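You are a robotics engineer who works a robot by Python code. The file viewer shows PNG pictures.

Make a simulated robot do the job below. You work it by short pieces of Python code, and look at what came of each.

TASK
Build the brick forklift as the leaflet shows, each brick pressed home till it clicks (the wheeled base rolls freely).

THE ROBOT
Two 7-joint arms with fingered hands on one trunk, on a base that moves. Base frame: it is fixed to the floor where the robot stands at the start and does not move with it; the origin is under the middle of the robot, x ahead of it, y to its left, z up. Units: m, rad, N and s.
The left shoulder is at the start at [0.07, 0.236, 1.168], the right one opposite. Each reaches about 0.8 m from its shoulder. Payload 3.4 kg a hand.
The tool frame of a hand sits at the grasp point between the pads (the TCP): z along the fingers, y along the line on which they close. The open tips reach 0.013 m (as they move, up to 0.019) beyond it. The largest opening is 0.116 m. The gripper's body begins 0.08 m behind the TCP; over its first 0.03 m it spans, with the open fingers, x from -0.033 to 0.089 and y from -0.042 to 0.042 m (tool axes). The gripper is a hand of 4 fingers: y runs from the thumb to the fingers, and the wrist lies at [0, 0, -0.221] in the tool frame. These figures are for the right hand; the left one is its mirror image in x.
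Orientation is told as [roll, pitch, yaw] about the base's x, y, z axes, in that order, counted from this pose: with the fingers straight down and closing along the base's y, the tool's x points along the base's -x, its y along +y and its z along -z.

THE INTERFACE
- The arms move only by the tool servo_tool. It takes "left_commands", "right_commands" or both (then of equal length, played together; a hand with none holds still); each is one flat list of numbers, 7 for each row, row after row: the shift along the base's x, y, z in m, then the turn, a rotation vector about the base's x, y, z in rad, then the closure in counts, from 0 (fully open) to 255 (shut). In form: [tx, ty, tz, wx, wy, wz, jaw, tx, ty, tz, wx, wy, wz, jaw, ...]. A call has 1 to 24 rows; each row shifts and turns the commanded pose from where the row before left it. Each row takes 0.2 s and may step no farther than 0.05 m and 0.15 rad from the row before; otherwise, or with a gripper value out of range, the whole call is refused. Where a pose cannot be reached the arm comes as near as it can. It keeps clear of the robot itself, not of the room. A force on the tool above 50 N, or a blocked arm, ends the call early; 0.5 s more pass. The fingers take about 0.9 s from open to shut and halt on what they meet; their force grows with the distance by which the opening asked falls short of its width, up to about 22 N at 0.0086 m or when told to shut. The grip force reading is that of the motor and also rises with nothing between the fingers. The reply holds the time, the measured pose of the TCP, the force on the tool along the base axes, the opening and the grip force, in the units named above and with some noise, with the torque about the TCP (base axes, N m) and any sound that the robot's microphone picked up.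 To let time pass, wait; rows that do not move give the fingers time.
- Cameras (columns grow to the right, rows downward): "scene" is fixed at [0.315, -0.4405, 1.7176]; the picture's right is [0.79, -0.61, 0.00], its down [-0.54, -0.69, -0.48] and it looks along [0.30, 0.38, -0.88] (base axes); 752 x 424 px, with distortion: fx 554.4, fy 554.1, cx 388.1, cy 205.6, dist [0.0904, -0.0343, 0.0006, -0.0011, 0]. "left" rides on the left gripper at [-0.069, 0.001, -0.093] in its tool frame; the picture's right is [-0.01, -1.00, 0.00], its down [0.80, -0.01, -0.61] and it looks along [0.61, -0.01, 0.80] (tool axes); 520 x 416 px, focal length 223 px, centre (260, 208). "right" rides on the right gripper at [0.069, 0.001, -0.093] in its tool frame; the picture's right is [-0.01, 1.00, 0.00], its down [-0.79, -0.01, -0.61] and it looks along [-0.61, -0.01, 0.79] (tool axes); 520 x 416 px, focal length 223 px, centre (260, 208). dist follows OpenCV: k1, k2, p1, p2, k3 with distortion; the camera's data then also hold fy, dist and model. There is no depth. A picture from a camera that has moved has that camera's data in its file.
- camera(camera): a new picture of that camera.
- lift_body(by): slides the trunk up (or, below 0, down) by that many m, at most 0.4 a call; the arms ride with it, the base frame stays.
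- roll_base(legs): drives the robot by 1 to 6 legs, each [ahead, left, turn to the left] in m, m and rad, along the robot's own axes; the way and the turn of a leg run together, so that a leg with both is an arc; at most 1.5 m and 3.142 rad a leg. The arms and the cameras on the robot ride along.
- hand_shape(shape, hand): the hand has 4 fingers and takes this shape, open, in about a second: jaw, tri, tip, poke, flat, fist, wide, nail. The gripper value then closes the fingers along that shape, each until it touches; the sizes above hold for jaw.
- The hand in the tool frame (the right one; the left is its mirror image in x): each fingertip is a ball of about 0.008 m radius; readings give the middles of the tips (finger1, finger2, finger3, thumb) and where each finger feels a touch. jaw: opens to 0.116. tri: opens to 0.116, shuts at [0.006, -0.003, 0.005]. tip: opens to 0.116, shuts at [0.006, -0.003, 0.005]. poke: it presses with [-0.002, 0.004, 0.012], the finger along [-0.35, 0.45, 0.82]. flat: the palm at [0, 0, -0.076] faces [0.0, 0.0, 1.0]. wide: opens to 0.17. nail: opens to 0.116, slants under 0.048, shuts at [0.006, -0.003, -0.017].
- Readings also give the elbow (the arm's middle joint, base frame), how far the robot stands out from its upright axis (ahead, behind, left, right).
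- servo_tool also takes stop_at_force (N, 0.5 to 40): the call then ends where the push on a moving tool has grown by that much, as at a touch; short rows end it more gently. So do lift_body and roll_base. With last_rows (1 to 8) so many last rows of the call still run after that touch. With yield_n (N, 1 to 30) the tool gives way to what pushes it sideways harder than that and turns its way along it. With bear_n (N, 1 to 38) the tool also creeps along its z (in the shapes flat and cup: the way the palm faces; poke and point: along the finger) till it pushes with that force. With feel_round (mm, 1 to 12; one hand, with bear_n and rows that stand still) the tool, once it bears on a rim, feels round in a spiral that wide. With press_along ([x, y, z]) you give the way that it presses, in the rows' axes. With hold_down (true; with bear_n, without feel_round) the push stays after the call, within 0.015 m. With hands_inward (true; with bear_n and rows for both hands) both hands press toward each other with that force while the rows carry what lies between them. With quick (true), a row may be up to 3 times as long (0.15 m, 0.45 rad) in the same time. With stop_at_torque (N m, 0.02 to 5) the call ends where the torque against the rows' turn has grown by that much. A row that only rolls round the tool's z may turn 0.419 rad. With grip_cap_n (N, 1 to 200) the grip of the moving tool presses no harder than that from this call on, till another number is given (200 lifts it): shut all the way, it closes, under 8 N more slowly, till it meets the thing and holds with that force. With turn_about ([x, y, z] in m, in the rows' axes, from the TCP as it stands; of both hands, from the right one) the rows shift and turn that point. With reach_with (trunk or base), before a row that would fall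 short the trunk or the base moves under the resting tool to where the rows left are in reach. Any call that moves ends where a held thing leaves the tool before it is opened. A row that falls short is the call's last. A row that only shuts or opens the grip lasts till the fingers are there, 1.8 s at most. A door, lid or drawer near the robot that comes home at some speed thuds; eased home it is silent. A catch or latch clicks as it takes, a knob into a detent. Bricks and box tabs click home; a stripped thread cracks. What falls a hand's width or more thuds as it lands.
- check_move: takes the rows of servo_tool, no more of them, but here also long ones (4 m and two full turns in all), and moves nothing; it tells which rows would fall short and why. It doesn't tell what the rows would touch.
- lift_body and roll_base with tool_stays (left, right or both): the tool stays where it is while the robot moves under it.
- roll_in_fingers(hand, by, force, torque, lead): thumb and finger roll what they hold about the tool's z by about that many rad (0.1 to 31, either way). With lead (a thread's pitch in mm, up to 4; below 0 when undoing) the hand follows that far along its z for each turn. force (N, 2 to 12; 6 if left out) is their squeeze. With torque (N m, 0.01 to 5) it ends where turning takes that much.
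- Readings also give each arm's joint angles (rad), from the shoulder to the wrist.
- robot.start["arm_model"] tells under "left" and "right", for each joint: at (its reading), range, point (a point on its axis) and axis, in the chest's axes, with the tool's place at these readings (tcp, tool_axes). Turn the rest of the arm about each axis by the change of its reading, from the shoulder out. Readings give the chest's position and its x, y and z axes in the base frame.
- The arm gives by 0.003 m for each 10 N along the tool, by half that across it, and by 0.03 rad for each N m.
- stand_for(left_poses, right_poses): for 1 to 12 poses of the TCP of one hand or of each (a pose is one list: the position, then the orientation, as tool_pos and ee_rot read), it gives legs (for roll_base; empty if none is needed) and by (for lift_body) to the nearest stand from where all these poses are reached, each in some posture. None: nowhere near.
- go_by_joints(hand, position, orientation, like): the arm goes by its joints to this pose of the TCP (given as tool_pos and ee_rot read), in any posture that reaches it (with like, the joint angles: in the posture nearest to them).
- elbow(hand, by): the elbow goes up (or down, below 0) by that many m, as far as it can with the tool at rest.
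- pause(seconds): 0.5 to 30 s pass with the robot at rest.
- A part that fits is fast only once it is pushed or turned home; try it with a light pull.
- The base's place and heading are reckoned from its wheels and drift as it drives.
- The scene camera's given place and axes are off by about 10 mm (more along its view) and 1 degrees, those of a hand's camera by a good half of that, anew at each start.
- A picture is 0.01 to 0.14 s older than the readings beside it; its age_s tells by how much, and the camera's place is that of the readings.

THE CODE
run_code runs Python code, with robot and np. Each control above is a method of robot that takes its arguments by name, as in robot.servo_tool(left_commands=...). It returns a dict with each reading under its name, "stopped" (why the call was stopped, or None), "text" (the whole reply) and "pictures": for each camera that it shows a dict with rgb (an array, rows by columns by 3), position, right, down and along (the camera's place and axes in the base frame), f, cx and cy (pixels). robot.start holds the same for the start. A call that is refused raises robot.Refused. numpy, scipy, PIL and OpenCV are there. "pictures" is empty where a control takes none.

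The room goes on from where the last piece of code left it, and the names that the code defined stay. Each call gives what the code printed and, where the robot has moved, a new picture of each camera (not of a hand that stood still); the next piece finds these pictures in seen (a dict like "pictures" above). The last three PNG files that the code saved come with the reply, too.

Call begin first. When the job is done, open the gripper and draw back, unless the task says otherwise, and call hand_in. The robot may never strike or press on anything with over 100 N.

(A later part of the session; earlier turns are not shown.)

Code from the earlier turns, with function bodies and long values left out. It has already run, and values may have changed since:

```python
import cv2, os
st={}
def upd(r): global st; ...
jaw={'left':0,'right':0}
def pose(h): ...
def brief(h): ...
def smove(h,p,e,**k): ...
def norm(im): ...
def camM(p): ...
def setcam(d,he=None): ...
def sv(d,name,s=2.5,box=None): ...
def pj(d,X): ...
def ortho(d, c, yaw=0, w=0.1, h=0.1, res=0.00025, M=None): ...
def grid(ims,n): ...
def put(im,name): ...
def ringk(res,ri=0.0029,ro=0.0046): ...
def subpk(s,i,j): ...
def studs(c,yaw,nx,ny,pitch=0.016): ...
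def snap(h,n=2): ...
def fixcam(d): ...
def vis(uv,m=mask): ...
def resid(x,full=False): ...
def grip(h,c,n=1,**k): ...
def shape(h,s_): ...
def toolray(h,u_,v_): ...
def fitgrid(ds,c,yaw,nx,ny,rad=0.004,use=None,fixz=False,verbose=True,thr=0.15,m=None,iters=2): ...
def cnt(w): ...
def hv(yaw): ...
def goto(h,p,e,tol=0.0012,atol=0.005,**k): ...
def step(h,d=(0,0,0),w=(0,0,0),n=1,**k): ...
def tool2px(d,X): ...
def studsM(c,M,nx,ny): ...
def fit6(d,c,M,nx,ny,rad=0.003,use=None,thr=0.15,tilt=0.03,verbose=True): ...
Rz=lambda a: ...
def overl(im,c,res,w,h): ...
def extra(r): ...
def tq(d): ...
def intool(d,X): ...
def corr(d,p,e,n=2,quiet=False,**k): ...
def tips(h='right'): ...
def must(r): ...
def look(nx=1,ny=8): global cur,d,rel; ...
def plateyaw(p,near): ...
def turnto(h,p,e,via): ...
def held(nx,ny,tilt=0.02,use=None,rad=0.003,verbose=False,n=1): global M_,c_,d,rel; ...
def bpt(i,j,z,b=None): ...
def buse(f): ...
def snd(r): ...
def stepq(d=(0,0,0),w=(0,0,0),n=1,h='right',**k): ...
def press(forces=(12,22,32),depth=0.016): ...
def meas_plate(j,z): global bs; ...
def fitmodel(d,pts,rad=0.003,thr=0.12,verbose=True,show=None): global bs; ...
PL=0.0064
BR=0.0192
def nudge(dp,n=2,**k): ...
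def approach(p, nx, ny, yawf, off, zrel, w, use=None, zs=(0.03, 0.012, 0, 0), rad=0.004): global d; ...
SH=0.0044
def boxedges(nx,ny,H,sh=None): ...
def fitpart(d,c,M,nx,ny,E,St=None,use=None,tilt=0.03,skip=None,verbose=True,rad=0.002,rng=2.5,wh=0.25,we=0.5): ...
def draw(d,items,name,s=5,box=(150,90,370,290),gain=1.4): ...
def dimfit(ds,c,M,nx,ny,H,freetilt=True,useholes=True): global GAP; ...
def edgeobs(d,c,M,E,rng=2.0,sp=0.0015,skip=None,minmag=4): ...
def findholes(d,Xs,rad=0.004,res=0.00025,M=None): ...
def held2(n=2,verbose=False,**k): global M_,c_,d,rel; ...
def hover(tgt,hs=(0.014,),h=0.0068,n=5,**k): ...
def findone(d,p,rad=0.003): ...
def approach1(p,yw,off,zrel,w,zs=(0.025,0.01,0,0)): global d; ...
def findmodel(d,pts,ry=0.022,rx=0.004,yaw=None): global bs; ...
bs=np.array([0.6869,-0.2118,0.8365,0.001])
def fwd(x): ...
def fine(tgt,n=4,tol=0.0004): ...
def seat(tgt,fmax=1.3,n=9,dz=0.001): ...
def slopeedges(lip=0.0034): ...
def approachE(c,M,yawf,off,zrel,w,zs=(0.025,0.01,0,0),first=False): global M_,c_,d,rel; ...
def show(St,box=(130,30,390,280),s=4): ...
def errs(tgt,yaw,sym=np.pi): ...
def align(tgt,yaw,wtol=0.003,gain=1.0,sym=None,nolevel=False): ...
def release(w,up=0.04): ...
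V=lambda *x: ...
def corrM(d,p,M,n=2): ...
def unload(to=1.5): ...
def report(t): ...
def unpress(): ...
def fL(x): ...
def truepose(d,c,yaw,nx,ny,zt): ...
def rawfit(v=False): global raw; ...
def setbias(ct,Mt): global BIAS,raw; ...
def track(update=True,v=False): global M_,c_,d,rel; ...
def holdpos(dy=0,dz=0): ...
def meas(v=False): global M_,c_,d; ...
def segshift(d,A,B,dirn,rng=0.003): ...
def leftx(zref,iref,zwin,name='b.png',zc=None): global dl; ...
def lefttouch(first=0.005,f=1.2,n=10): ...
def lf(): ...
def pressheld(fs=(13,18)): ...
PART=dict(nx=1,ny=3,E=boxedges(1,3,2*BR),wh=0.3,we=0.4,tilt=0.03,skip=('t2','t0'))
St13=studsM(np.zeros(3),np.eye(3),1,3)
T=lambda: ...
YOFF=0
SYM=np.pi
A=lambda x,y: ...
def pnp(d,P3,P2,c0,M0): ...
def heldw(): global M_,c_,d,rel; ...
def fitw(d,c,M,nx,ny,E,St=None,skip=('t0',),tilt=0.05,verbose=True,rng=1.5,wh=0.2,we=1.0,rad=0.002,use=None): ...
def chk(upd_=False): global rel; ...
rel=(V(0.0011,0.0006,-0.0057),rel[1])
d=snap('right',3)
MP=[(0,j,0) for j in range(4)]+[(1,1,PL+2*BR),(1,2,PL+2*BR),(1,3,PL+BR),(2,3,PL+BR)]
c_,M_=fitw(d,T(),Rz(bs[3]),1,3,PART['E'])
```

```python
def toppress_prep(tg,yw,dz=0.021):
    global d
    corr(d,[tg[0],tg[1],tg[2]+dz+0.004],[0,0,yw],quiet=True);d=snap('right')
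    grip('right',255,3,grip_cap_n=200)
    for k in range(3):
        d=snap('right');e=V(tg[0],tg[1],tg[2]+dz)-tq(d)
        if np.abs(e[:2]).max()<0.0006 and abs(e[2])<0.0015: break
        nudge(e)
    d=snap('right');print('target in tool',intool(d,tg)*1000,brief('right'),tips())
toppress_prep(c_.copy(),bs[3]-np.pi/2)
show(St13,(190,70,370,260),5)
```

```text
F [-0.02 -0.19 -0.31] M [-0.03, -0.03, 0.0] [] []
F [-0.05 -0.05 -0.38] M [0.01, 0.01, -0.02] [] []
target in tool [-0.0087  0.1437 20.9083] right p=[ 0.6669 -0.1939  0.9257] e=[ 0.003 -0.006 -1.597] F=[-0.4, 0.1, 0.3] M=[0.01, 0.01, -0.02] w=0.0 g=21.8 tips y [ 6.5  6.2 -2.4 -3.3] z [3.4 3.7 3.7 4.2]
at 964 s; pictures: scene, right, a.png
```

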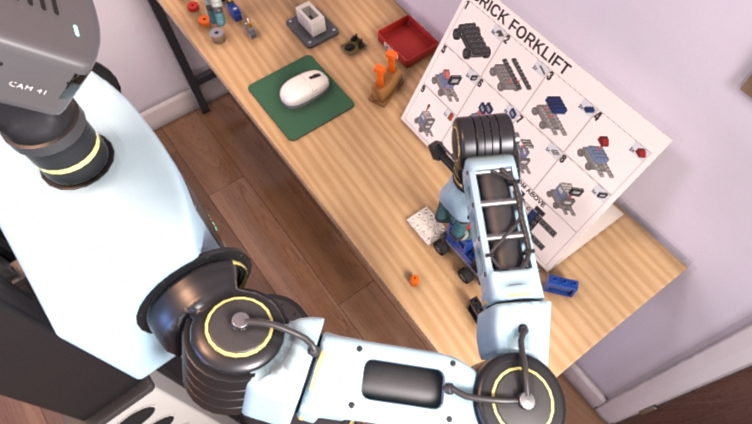

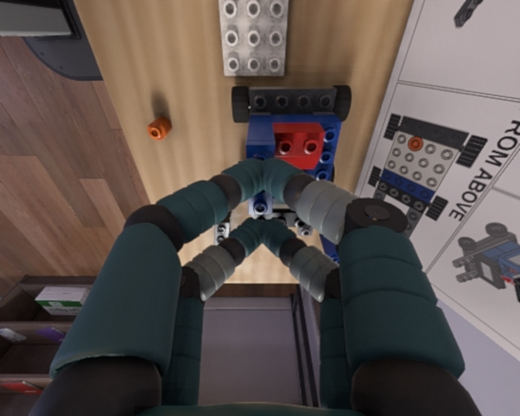

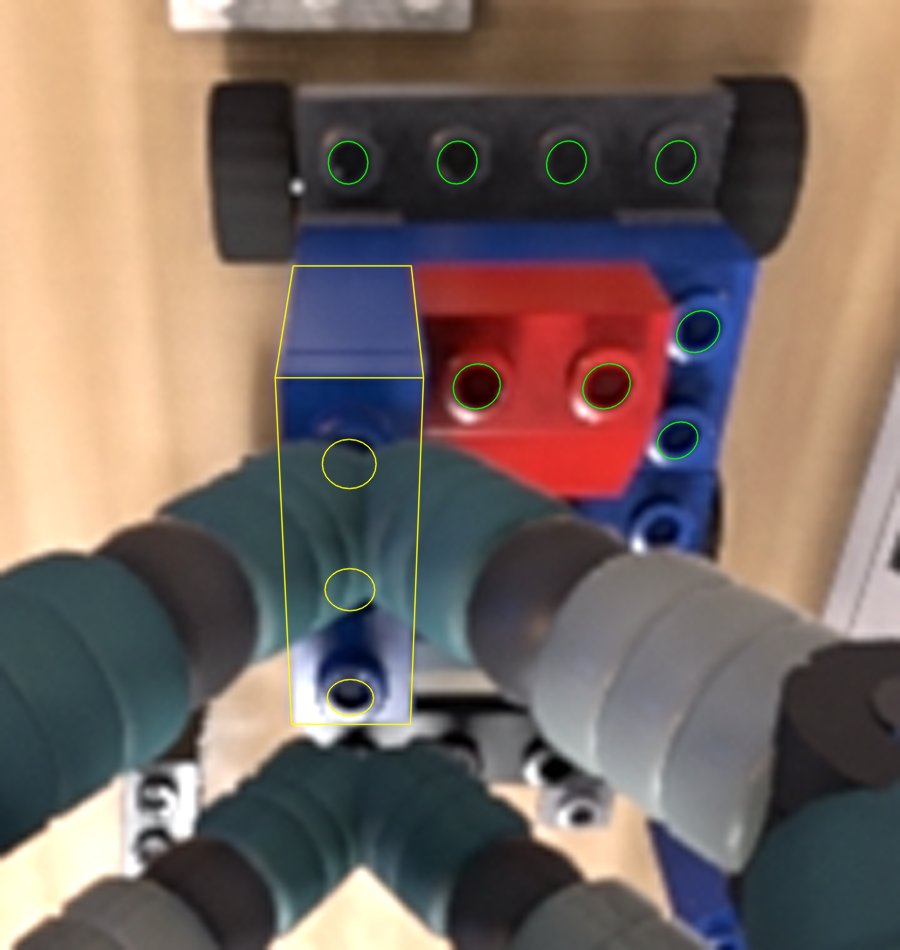

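```python
nudge([-0.0013,0,0])
def press2(forces=(10,18,25,32),depth=0.014):
    global d
    r=stepq([0,0,-depth],n=int(depth/0.001),stop_at_force=2.5)
    if not r['stopped']: print('NO CONTACT');return False
    z0=st['right_tool_pos'][2]
    for f in forces:
        r=stepq(n=8,bear_n=f)
        if 'click' in r['text']: print('>> CLICK');return True
        if r['stopped'] or z0-st['right_tool_pos'][2]>0.007: print('abort',r['stopped']);return False
    return False
ck=press2((10,18))
d=snap('right');show(St13,(190,70,370,260),5);print(tips(),st['right_touch'])
```

```text
F [ 0.12 -0.16 -0.27] M [0.01, -0.02, 0.01] [] []
STOPPED stopped in row 12 (right hand): the force on the tool changed by as much as was asked; the commanded pose now lies on the row's line, as far along as the tool got
right p=[ 0.6654 -0.1937  0.9164] e=[ 0.003 -0.006 -1.597] F=[0.9, -0.3, 0.9] M=[0.01, 0.01, 0.02] w=0.0 g=21.8 []
right p=[ 0.6659 -0.192   0.916 ] e=[ 0.004 -0.002 -1.601] F=[1.1, -0.5, 9.4] M=[0.09, -0.06, 0.02] w=0.0 g=21.8 ['right_mean force: [0.4, 0.01, 8.26]']
right p=[ 0.6658 -0.1921  0.9157] e=[ 0.008  0.    -1.599] F=[0.7, -0.7, 17.4] M=[0.15, -0.04, 0.01] w=0.0 g=22.0 ['right_mean force: [0.49, 0.07, 16.27]']
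tips y [ 6.5  6.2 -2.4 -3.3] z [3.4 3.7 3.7 4.2] [[0.0192, 0.0094, 0.004], [-0.0185, 0.0074, 0.0041], [-0.0188, -0.0078, 0.0036], [0.0181, -0.0065, 0.0042]]
at 972 s; pictures: scene, right, a.png
```

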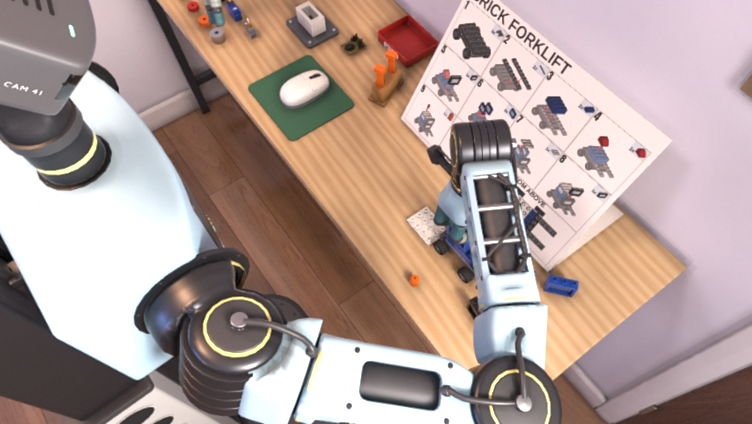

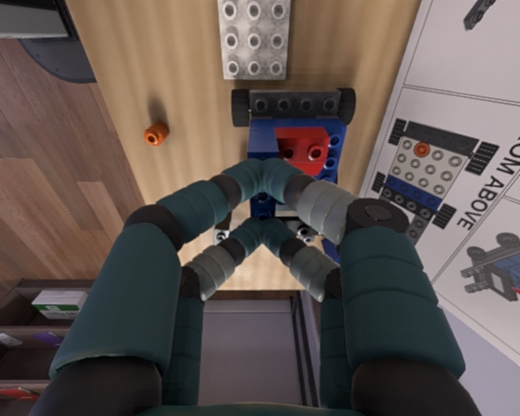

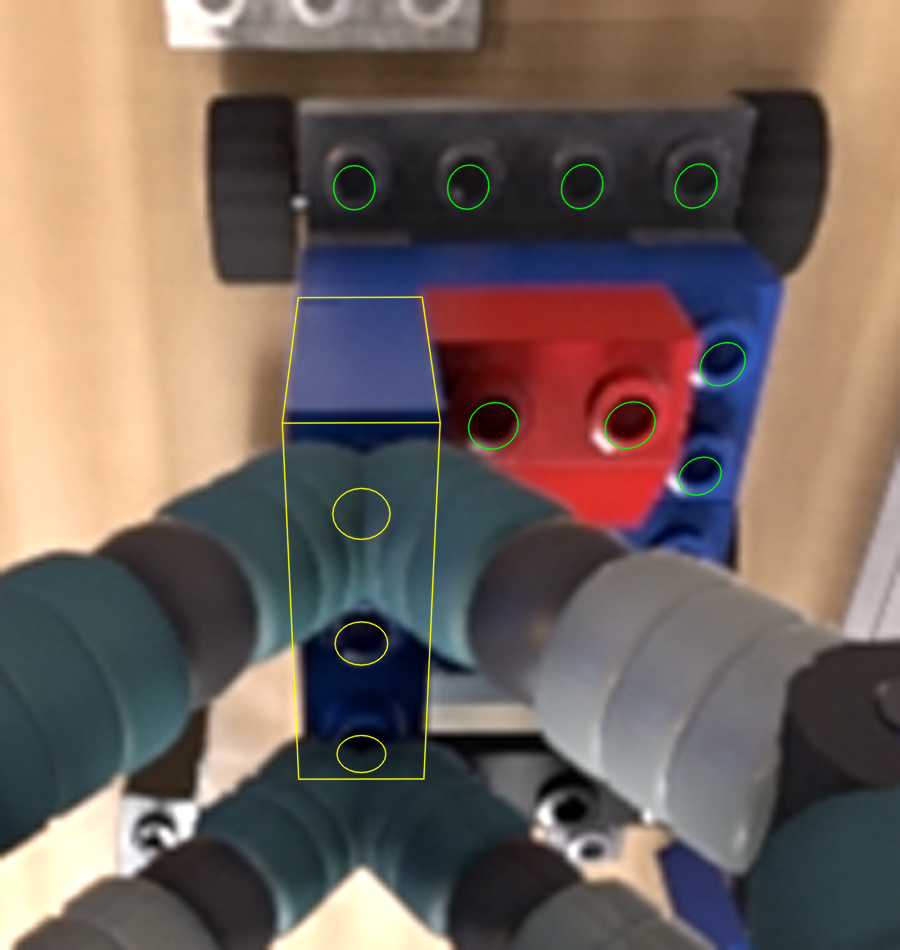

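```python
z0=st['right_tool_pos'][2]
for f in (24,31):
    r=stepq(n=8,bear_n=f)
    if 'click' in r['text'] or r['stopped'] or z0-st['right_tool_pos'][2]>0.004: break
print('click' in r['text'])
d=snap('right');fitmodel(d,MP);show(St13,(190,70,370,260),5);print(tips(),st['right_touch'])
```

```text
right p=[ 0.6657 -0.1915  0.9155] e=[ 0.01   0.    -1.597] F=[0.8, -0.4, 24.5] M=[0.13, -0.05, 0.05] w=0.0 g=21.9 ['right_mean force: [0.25, 0.0, 22.67]']
right p=[ 0.6671 -0.1925  0.9155] e=[ 0.012  0.001 -1.597] F=[-0.4, -0.3, 30.3] M=[0.21, -0.05, 0.04] w=0.0 g=21.8 ['right_mean force: [0.11, -0.02, 29.35]']
False
   model [ 0.6911 -0.2011  0.8376 -0.0258] n 8 / 8 rms 0.22
tips y [ 6.5  6.2 -2.4 -3.5] z [3.4 3.7 3.7 3.6] [[0.0192, 0.0094, 0.004], [-0.0185, 0.0074, 0.0041], [-0.0188, -0.0078, 0.0036], [0.0181, -0.0065, 0.0042]]
at 976 s; pictures: scene, a.png
```

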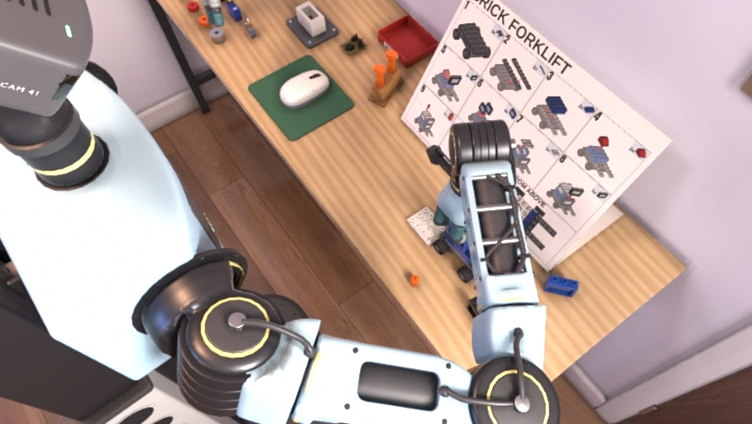

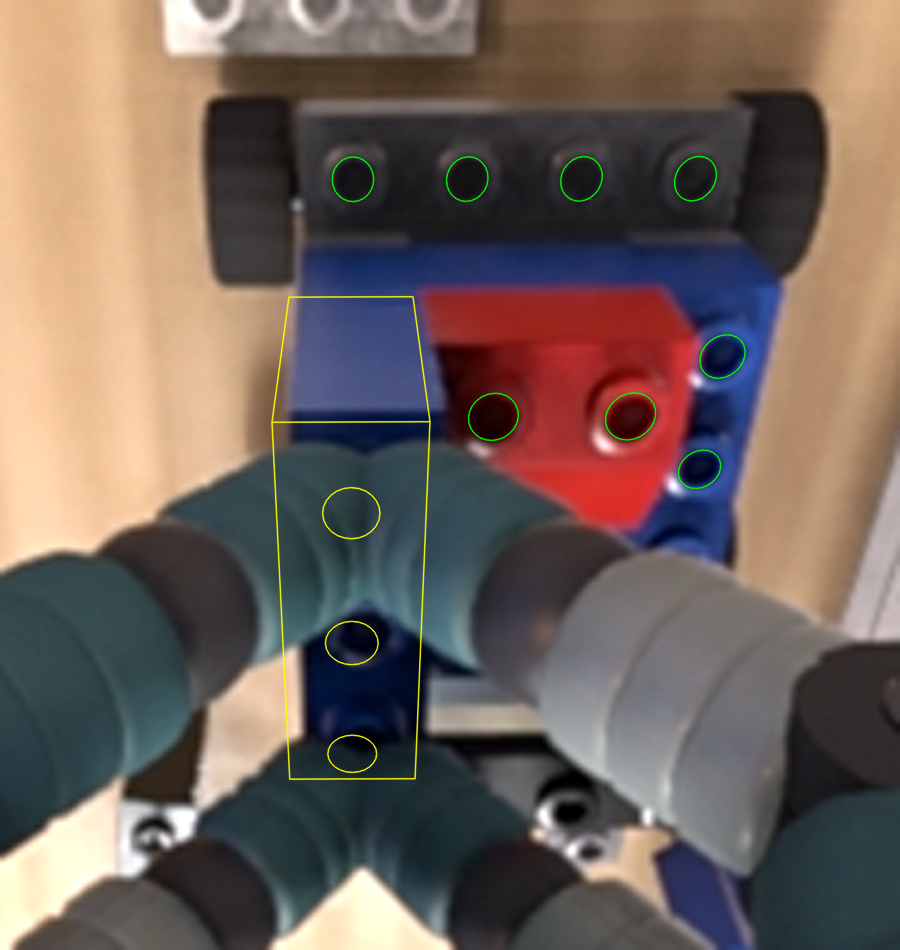

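```python
unpress()
must(smove('right',[0.64,-0.2,0.96],[0,0,-1.0]))
jaw['right']=cnt(0.08)
must(smove('right',[0.61,-0.2,0.95],[0,-0.45,0]))
print(pose('right')[1][:,2])
must(smove('right',[0.625,-0.195,0.885],[0,-0.45,0]));upd(robot.pause(seconds=0.5))
d=snap('right',4);print(d['position'])
sv(d,'a.png',6,(180,130,340,290))
```

```text
right p=[ 0.6659 -0.1939  0.9149] e=[ 0.004 -0.006 -1.599] F=[-0.4, -0.4, 2.8] M=[0.01, -0.02, 0.02] w=0.0 g=22.2 []
right p=[ 0.6645 -0.1942  0.9392] e=[ 0.002 -0.006 -1.599] F=[0.6, -0.3, -0.6] M=[0.0, -0.01, -0.06] w=0.0 g=21.8 []
right p=[ 0.6405 -0.2001  0.9624] e=[-0.004  0.002 -1.002] F=[0.9, -0.3, 0.1] M=[-0.01, -0.02, 0.02] w=0.0 g=21.6 []
right hand would fall short: row 6 (row 6: joint 4 at its end (1 is at the shoulder); short by 0.004 m and 0.087 rad; the last pose is in reach with the trunk moved by -0.1 m; with reach_with the robot looks for a place from which the rows are in reach)
right fingertips at the last pose, as now bent (base frame): [[0.595, -0.193, 0.936], [0.629, -0.194, 0.953], [0.629, -0.203, 0.953], [0.594, -0.203, 0.937]]
Traceback (most recent call last):
  File "code137", line 5, in <module>
    must(smove('right',[0.61,-0.2,0.95],[0,-0.45,0]))
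         ~~~~~^^^^^^^^^^^^^^^^^^^^^^^^^^^^^^^^^^^^^^
  File "code11", line 9, in smove
    if not ok(h,p,e): raise RuntimeError('not reachable')
                      ^^^^^^^^^^^^^^^^^^^^^^^^^^^^^^^^^^^
RuntimeError: not reachable
at 981 s; pictures: scene, right
```

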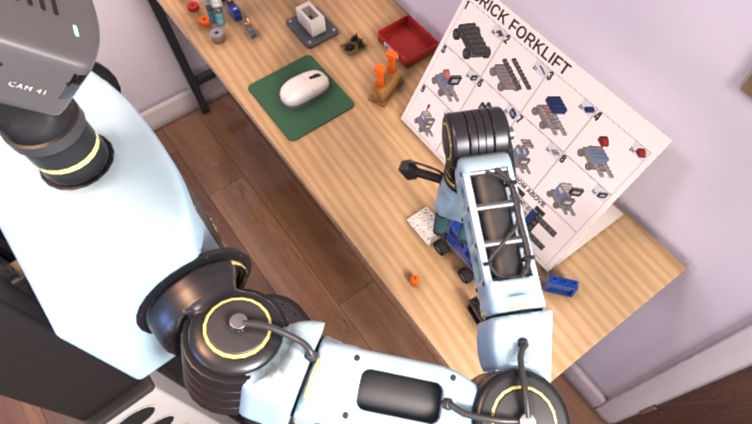

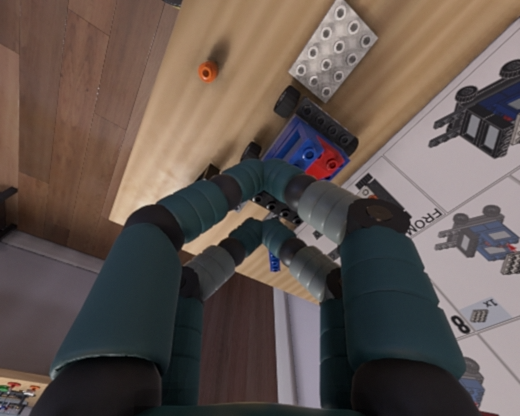

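```python
must(smove('right',[0.62,-0.195,0.95],[0,-0.15,0]))
must(smove('right',[0.618,-0.195,0.865],[0,-0.15,0]));upd(robot.pause(seconds=0.5))
d=snap('right',4);print(d['position'])
sv(d,'a.png',6,(180,150,340,310))
```

```text
right p=[ 0.6199 -0.1964  0.9475] e=[ 0.004 -0.148 -0.001] F=[-1.0, -1.1, 0.5] M=[-0.02, 0.04, -0.01] w=0.0799 g=0.0 []
right p=[ 0.6168 -0.1951  0.8664] e=[-0.001 -0.152  0.   ] F=[-0.1, 1.2, 0.3] M=[-0.02, 0.01, 0.03] w=0.0799 g=0.1 []
[ 0.5356 -0.1937  0.9442]
at 984 s; pictures: scene, right, a.png
```

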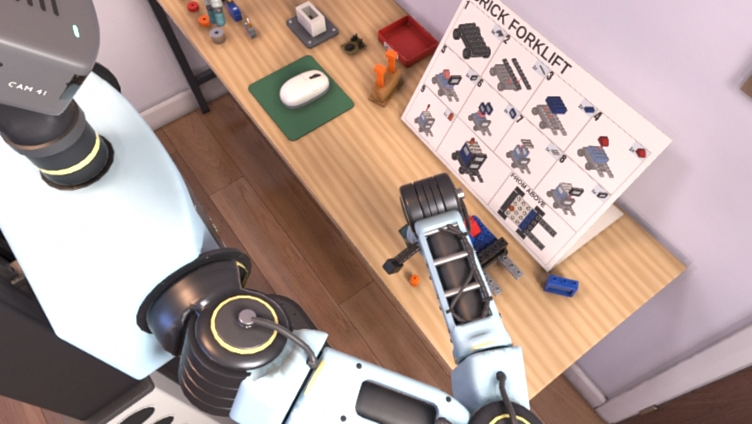

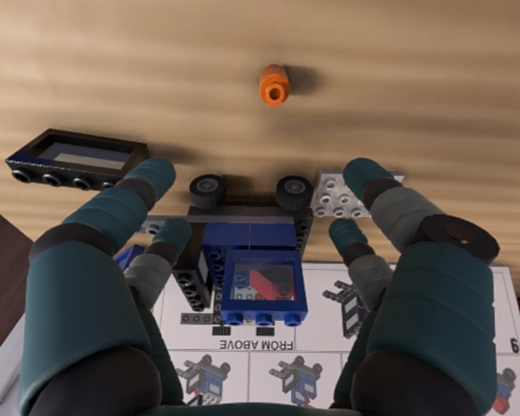

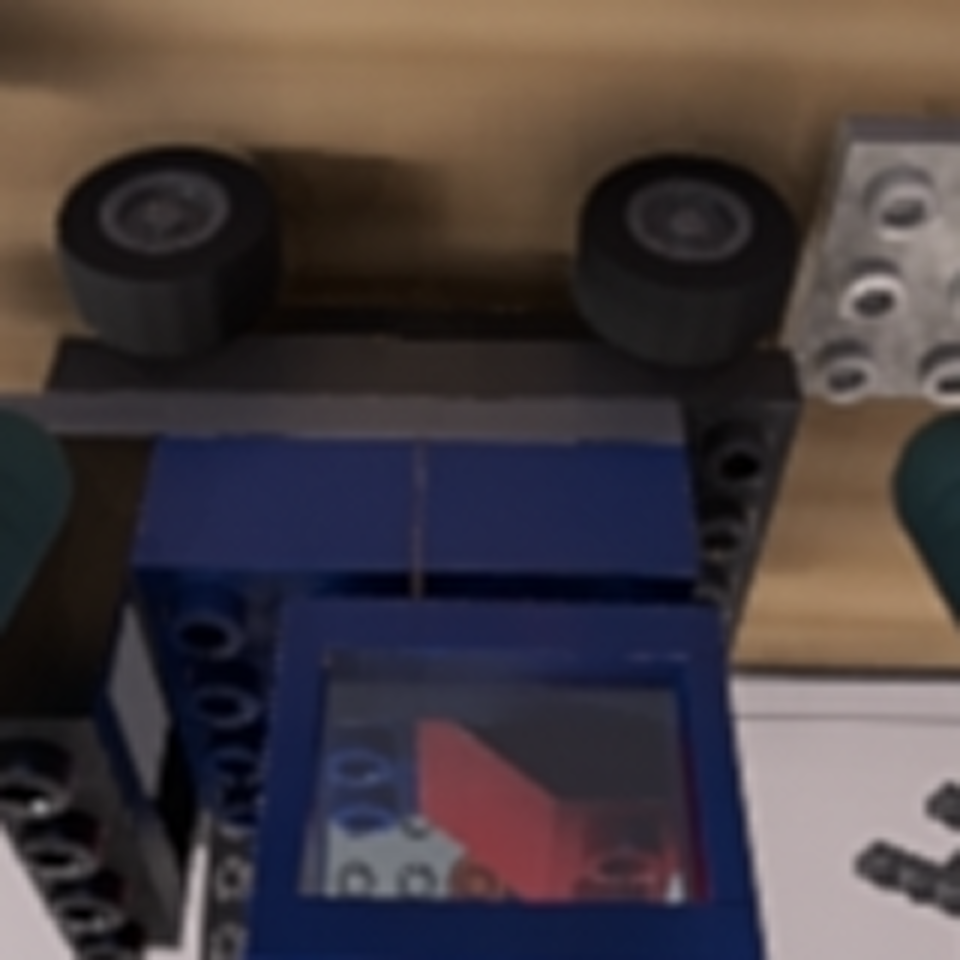

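```python
MS=[(4,j,PL+BR) for j in range(3)]+[(0,j,0) for j in range(2)]+[(5,j,PL+2*BR) for j in range(3)]
findmodel(d,MS,ry=0.005,rx=0.004)
def sideview(d,j=-0.5,zc=PL+BR,name='a.png',ic=2.5):
    ey=Rz(bs[3])[:,1];M=np.stack([-ey,V(0,0,1),V(0,0,0)],1)
    c=bpt(ic,j,zc);res=0.0001;w=0.11;h=0.10
    im,_=ortho(d,c,M=M,w=w,h=h,res=res);im=np.clip(im*2.0,0,255).astype('u1')
    for i in (0.5,2.5,3.5,4.5,5.5):
        x=int(((i-ic)*0.016+w/2)/res)
        for y0 in range(0,1000,40): cv2.line(im,(x,y0),(x,y0+10),(255,255,0),1)
    for z in (-SH,PL-SH,PL+BR-SH,PL+2*BR-SH,PL+3*BR-SH,2*PL+3*BR-SH):
        y=int((h/2-(z-zc))/res)
        for x0 in range(0,1100,40): cv2.line(im,(x0,y),(x0+10,y),(255,255,0),1)
    put(im,name)
sideview(d)
```

```text
shift [-0.4 -1. ] score 0.3984141 next 0.1224123
   model [ 0.6893 -0.2025  0.8373 -0.0333] n 6 / 8 rms 0.27
at 984 s; pictures: a.png
```

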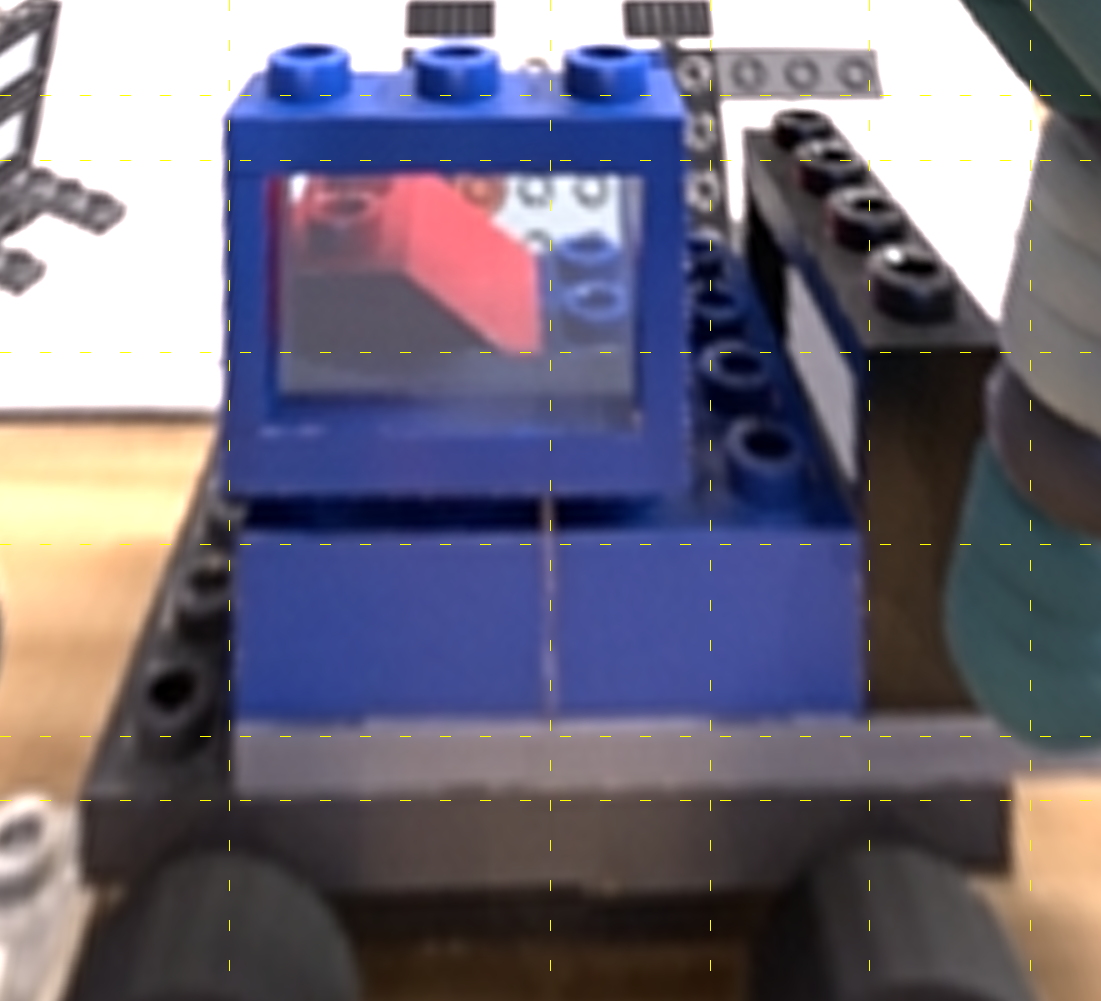

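```python
must(smove('right',[0.62,-0.195,0.95],[0,-0.1,0]))
jaw['right']=cnt(0.028);bs[3]=-0.025;t=T()
must(smove('right',[t[0],t[1],0.96],[0,0,-0.8]))
must(smove('right',[t[0],t[1],0.945],[0,0,bs[3]-np.pi/2]))
must(smove('right',[t[0],t[1],0.93],[0,0,bs[3]-np.pi/2]));upd(robot.pause(seconds=0.5))
d=snap('right',3);findmodel(d,MP,ry=0.008,rx=0.004)
c_,M_=fitw(d,T()+V(0,0.001,0.003),Rz(bs[3]),1,3,PART['E'],tilt=0.005);report(T())
for z in (0.012,0.0,0.0):
    corr(d,c_+V(0,-0.0005,-0.0045+z),[0,0,bs[3]-np.pi/2],quiet=True)
    d=snap('right',3);fitmodel(d,MP);c_,M_=fitw(d,c_,Rz(bs[3]),1,3,PART['E'],tilt=0.005);report(T())
show(St13,(190,70,370,260),5)
```

```text
right p=[ 0.621  -0.197   0.9489] e=[-0.005 -0.095 -0.002] F=[0.6, -0.6, 0.8] M=[-0.01, -0.03, 0.0] w=0.0799 g=0.1 []
right p=[ 0.666  -0.1914  0.9593] e=[ 0.001 -0.002 -0.798] F=[-0.1, 0.5, -0.2] M=[-0.02, 0.04, 0.01] w=0.0275 g=0.0 []
right p=[ 0.6656 -0.1935  0.9454] e=[ 0.     0.001 -1.593] F=[-0.1, -0.2, 0.2] M=[0.02, -0.03, -0.04] w=0.0275 g=0.1 []
right p=[ 0.665  -0.1938  0.9304] e=[ 0.     0.001 -1.592] F=[0.6, 0.1, -0.3] M=[-0.01, 0.01, -0.02] w=0.0275 g=0.1 []
   shift [0. 0.] score 0.39260024 next 0.15734282
   model [ 0.6895 -0.2025  0.8368 -0.0246] n 8 / 8 rms 0.27
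   holes 3 0.06 dw -0.14 {'b2': -0.56, 't1': 0.11, 't2': 0.13, 't3': 0.09, 'v1': -0.22, 'v2': -0.02} in tool [-0.14  0.96 26.52] [  0.9  -1.9 -38.3]
   ERR mm [-0.12 -0.3  -2.19] mrad [-0.8  1.9 13.7] in tool [ 1.1  0.6 -5.7] model [ 0.6895 -0.2025  0.8368 -0.0246]
   model [ 0.6899 -0.2032  0.837  -0.0236] n 8 / 8 rms 0.26
   holes 3 0.09 dw -0.16 {'t1': 0.25, 't2': 0.37, 't3': 0.04, 'v1': -0.32, 'v2': 0.11} in tool [0.78 0.39 7.41] [ -0.3  -2.3 -34.6]
   ERR mm [-0.12 -0.21 -2.37] mrad [ 0.4  2.3 11. ] in tool [ 1.1  0.6 -5.7] model [ 0.6899 -0.2032  0.837  -0.0236]
   model [ 0.6902 -0.2031  0.8375 -0.0259] n 5 / 8 rms 0.1
   holes 3 0.11 dw -0.22 {'t1': 0.23, 't2': 0.15, 't3': 0.22, 'v1': -0.27, 'v2': 0.1} in tool [ 0.63  0.32 -5.45] [ -1.   -1.2 -39.2]
   ERR mm [-0.2  -0.39 -2.81] mrad [ 1.1  1.2 13.3] in tool [ 1.1  0.6 -5.7] model [ 0.6902 -0.2031  0.8375 -0.0259]
   model [ 0.6902 -0.202   0.8369 -0.0236] n 5 / 8 rms 0.13
   holes 3 0.05 dw -0.25 {'t1': 0.18, 't2': 0.29, 't3': 0.25, 'v1': -0.26, 'v2': 0.09} in tool [ 1.05 -0.1  -5.15] [  0.1  -1.6 -39.6]
   ERR mm [-0.23 -0.72 -2.87] mrad [-0.   1.6 16. ] in tool [ 1.1  0.6 -5.7] model [ 0.6902 -0.202   0.8369 -0.0236]
at 995 s; pictures: scene, right, a.png
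```

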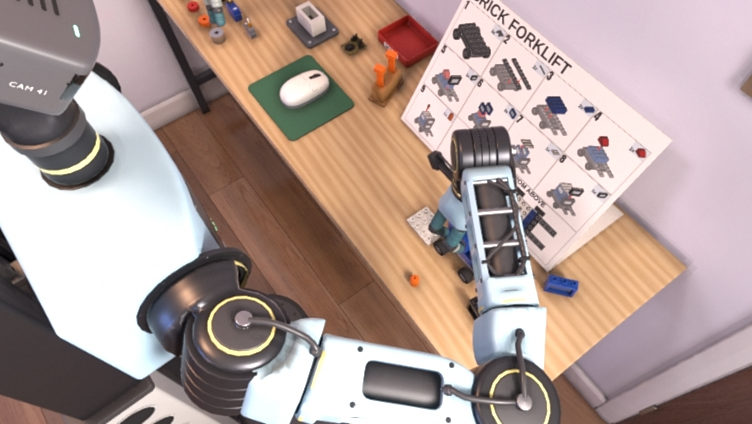

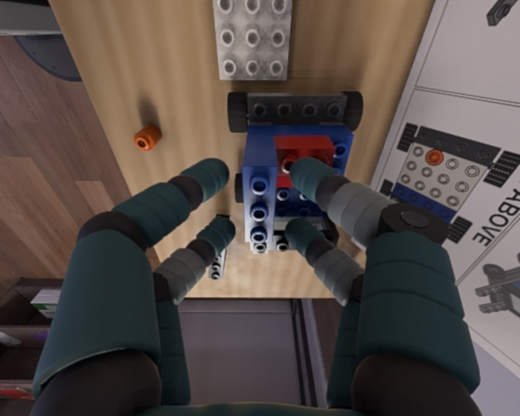

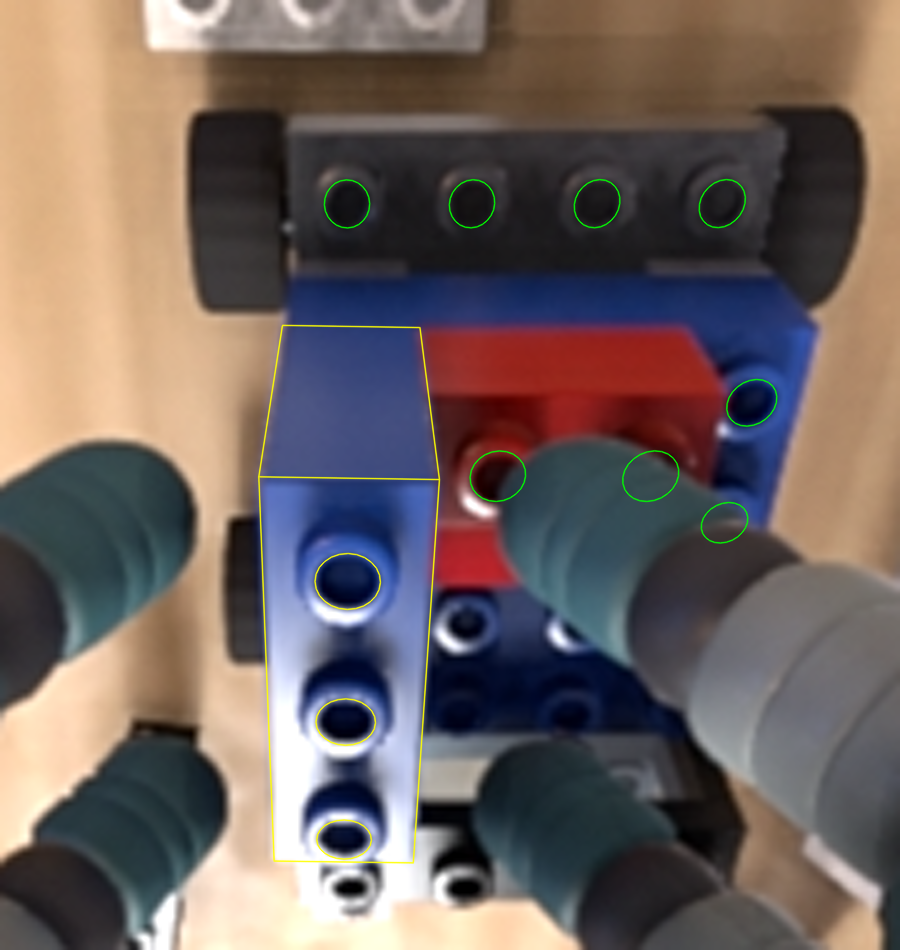

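```python
rel=(intool(d,c_),d['tM'].T@M_)
jaw['right']=255
stepq(n=8,grip_cap_n=4);stepq(n=4,grip_cap_n=200)
def meas(v=False):
    global d,c_,M_,rel
    d=snap('right',3)
    c_,M_=fitw(d,tq(d)+d['tM']@rel[0],d['tM']@rel[1],PART['nx'],PART['ny'],PART['E'],verbose=v,tilt=0.012,skip=SK,rng=2.0);rel=(intool(d,c_),d['tM'].T@M_);fitmodel(d,MP,verbose=v)
SK=('t0','b2')
meas(True);report(T())
nudge([0,0,0.0015]);meas(True);report(T())
show(St13,(190,70,370,260),5)
```

```text
right p=[ 0.667  -0.1939  0.8978] e=[ 0.002 -0.005 -1.596] F=[-0.4, 1.1, -0.1] M=[-0.01, 0.02, 0.01] w=0.0118 g=4.0 ['right_mean force: [-0.21, 0.25, 0.05]']
right p=[ 0.6671 -0.1939  0.8978] e=[ 0.002 -0.005 -1.596] F=[0.5, -0.2, 0.1] M=[0.01, 0.0, 0.02] w=0.0128 g=22.1 ['right_mean force: [-0.2, 0.08, -0.05]']
   holes 3 0.1 dw -0.08 {'t1': 0.52, 't2': 0.39, 't3': 0.15, 'v1': -0.18, 'v2': 0.46} in tool [ 0.14  1.45 -5.28] [ -2.9  30.  -11.5]
   model [ 0.6904 -0.2021  0.8366 -0.0242] n 7 / 8 rms 0.2
   ERR mm [-0.62  0.39 -2.85] mrad [  2.3 -30.1 -12.7] in tool [ 0.1  1.4 -5.3] model [ 0.6904 -0.2021  0.8366 -0.0242]
F [-0.63 -0.15 -0.14] M [-0.01, 0.03, 0.01] [] []
   holes 3 0.09 dw -0.07 {'t1': 0.57, 't2': 0.36, 't3': 0.17, 'v1': -0.28, 'v2': 0.5} in tool [ 0.11  1.41 -5.25] [-3.3 34.6 -9.8]
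   model [ 0.6897 -0.2025  0.8374 -0.027 ] n 7 / 8 rms 0.21
   ERR mm [-0.66  0.69 -4.42] mrad [  2.7 -34.6 -17.2] in tool [ 0.1  1.4 -5.2] model [ 0.6897 -0.2025  0.8374 -0.027 ]
at 999 s; pictures: scene, right, a.png
```

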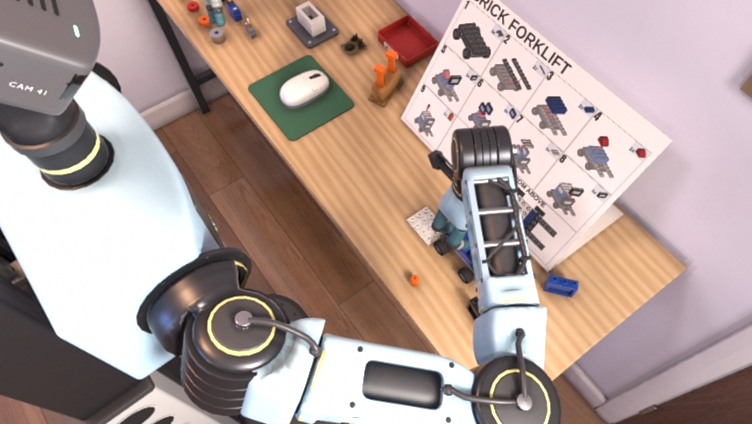

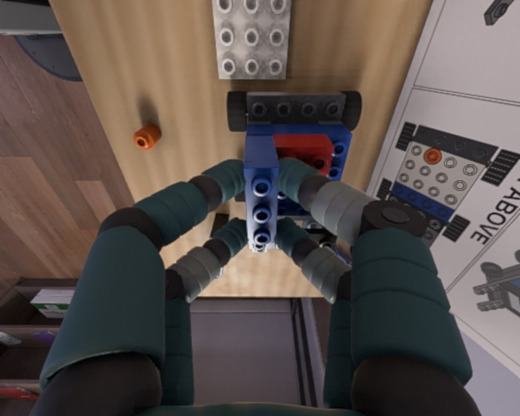

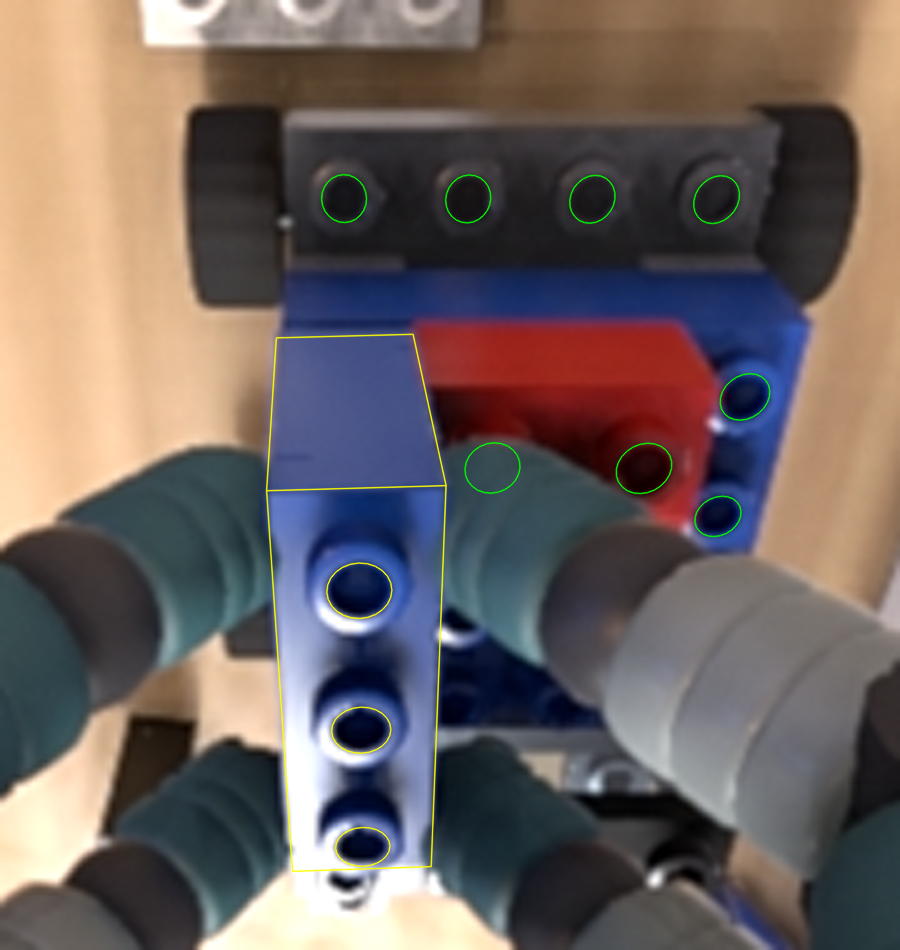

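```python
T=lambda:bpt(2,0,PL+3*BR)+fwd(0.001)+V(0,0,-0.0007)
align(T()+V(-0.0008,0,0.007),bs[3],wtol=0.005);meas(True);report(T())
align(T()+V(-0.0005,0,0.0065),bs[3],wtol=0.007);meas(True);report(T())
fine(lambda:T()+V(-0.0001,0,0.0055),tol=0.0003)
show(St13,(190,70,370,260),5)
```

```text
holes 3 0.12 dw -0.1 {'t1': 0.41, 't2': 0.36, 't3': 0.23, 'v1': -0.37, 'v2': 0.27} in tool [ 0.1   1.36 -5.23] [  5.3   2.1 -27.3]
   model [ 0.6904 -0.2026  0.8378 -0.0271] n 6 / 8 rms 0.08
   ERR mm [ 1.2  -0.49 -6.94] mrad [-5.3 -1.9  0.2] in tool [ 0.1  1.4 -5.2] model [ 0.6904 -0.2026  0.8378 -0.0271]
   holes 3 0.12 dw -0.09 {'t1': 0.43, 't2': 0.51, 't3': 0.23, 'v1': -0.37, 'v2': 0.29} in tool [ 0.04  1.37 -5.17] [  5.    4.1 -27.7]
   model [ 0.6903 -0.2025  0.8377 -0.0268] n 6 / 8 rms 0.09
   ERR mm [ 0.86 -0.28 -6.48] mrad [-5.1 -3.9  0.9] in tool [ 0.   1.4 -5.2] model [ 0.6903 -0.2025  0.8377 -0.0268]
F [ 0.02  0.21 -0.21] M [0.01, 0.02, 0.0] [] []
   ERR mm [ 0.79 -0.34 -6.54] mrad [-3.5  3.5  0.1] in tool [ 0.1  1.1 -5.3] model [ 0.6903 -0.2026  0.8377 -0.0268]
F [-0.44  0.16 -0.09] M [0.0, -0.01, -0.02] [] []
   ERR mm [-0.2  -0.21 -7.14] mrad [-5.6  9.8 -2.2] in tool [ 0.3  1.1 -5.4] model [ 0.6898 -0.2031  0.8376 -0.0279]
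F [-0.17 -0.21 -0.13] M [0.0, -0.01, -0.01] [] []
   ERR mm [ 0.16  0.95 -6.28] mrad [-4.   6.  -1.5] in tool [ 0.2  1.1 -5.4] model [ 0.6897 -0.2028  0.8369 -0.0274]
F [ 0.18  0.18 -0.18] M [0.03, 0.0, 0.0] [] []
   ERR mm [-0.28 -0.43 -6.09] mrad [-6.3 11.4 -2. ] in tool [ 0.3  1.1 -5.4] model [ 0.6903 -0.2022  0.8372 -0.0277]
at 1006 s; pictures: scene, a.png
```

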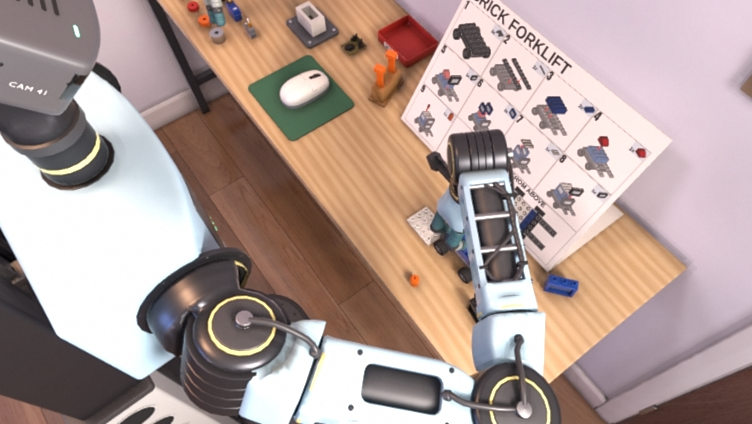

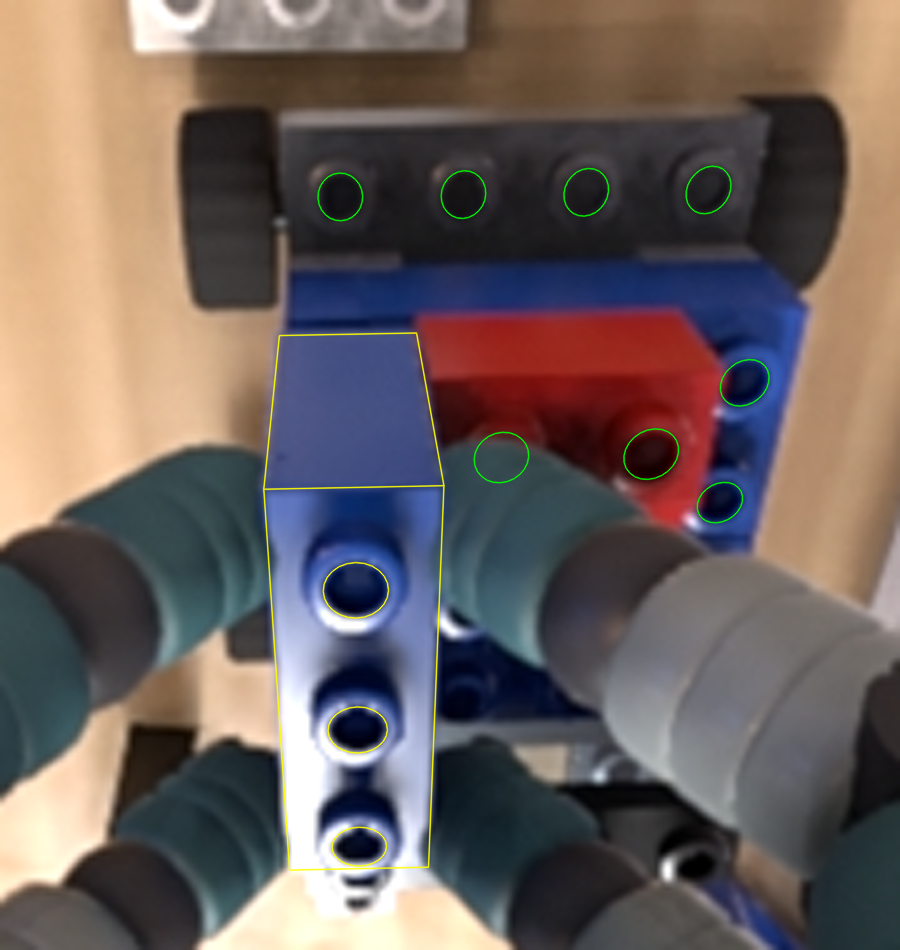

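```python
def seat2(tgt,fmax=1.3,n=8,dz=0.0008,tol=0.0005):
    for k in range(n):
        e,w=errs(tgt(),bs[3]+YOFF,SYM)
        off=np.abs(e[:2]).max()>tol
        F=nudge([e[0]*0.8*off,e[1]*0.8*off,0 if (off and e[2]>-0.0052) else -dz],n=1);meas();report(tgt())
        if F[2]>fmax: break
seat2(T)
show(St13,(190,70,370,260),5)
```

```text
F [-0.09 -0.13  0.12] M [0.0, 0.0, 0.04] [] []
   ERR mm [-0.35 -0.5  -5.3 ] mrad [-7.  10.7 -2.4] in tool [ 0.3  1.1 -5.5] model [ 0.6903 -0.2024  0.8379 -0.0277]
F [-0.27 -0.28  0.38] M [0.03, 0.0, 0.04] [] []
   ERR mm [-0.66 -0.1  -3.66] mrad [ -6.   15.6 -11.6] in tool [ 0.1  0.7 -5.3] model [ 0.6897 -0.2024  0.8364 -0.0293]
F [0.23 0.15 0.  ] M [-0.02, -0.01, -0.01] [] []
   ERR mm [-0.34 -0.59 -4.29] mrad [-7.  19.2 -9.3] in tool [ 0.1  0.7 -5.4] model [ 0.6905 -0.203   0.8376 -0.0268]
F [ 0.15 -0.34 -0.02] M [-0.03, 0.01, 0.01] [] []
   ERR mm [ 0.84 -0.03 -3.71] mrad [-4.8 16.  -9.8] in tool [ 0.1  0.7 -5.3] model [ 0.6909 -0.2027  0.8369 -0.0278]
F [-0.14  0.22 -0.22] M [-0.03, -0.03, -0.04] [] []
   ERR mm [ 0.18  0.53 -3.48] mrad [-3.3 14.3 -9.2] in tool [-0.   0.7 -5.2] model [ 0.69   -0.2026  0.8379 -0.0278]
F [-0.18 -0.18 -0.04] M [0.01, 0.0, 0.02] [] []
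   ERR mm [ 0.22  0.6  -3.34] mrad [-2.4 13.8 -9.1] in tool [-0.   0.7 -5.1] model [ 0.6899 -0.2026  0.838  -0.0278]
F [-0.45 -0.24 -0.38] M [0.0, -0.01, -0.01] [] []
   ERR mm [-0.85 -0.58 -4.23] mrad [-1.1 67.9  0.7] in tool [ 0.2 -0.7 -5.4] model [ 0.6901 -0.2025  0.8371 -0.0269]
F [-0.51  0.33  0.11] M [0.0, -0.01, -0.02] [] []
   ERR mm [-1.   -0.6  -4.14] mrad [-1.4 69.8 -0. ] in tool [ 0.2 -0.6 -5.4] model [ 0.6901 -0.2024  0.8372 -0.0266]
at 1014 s; pictures: scene, a.png
```

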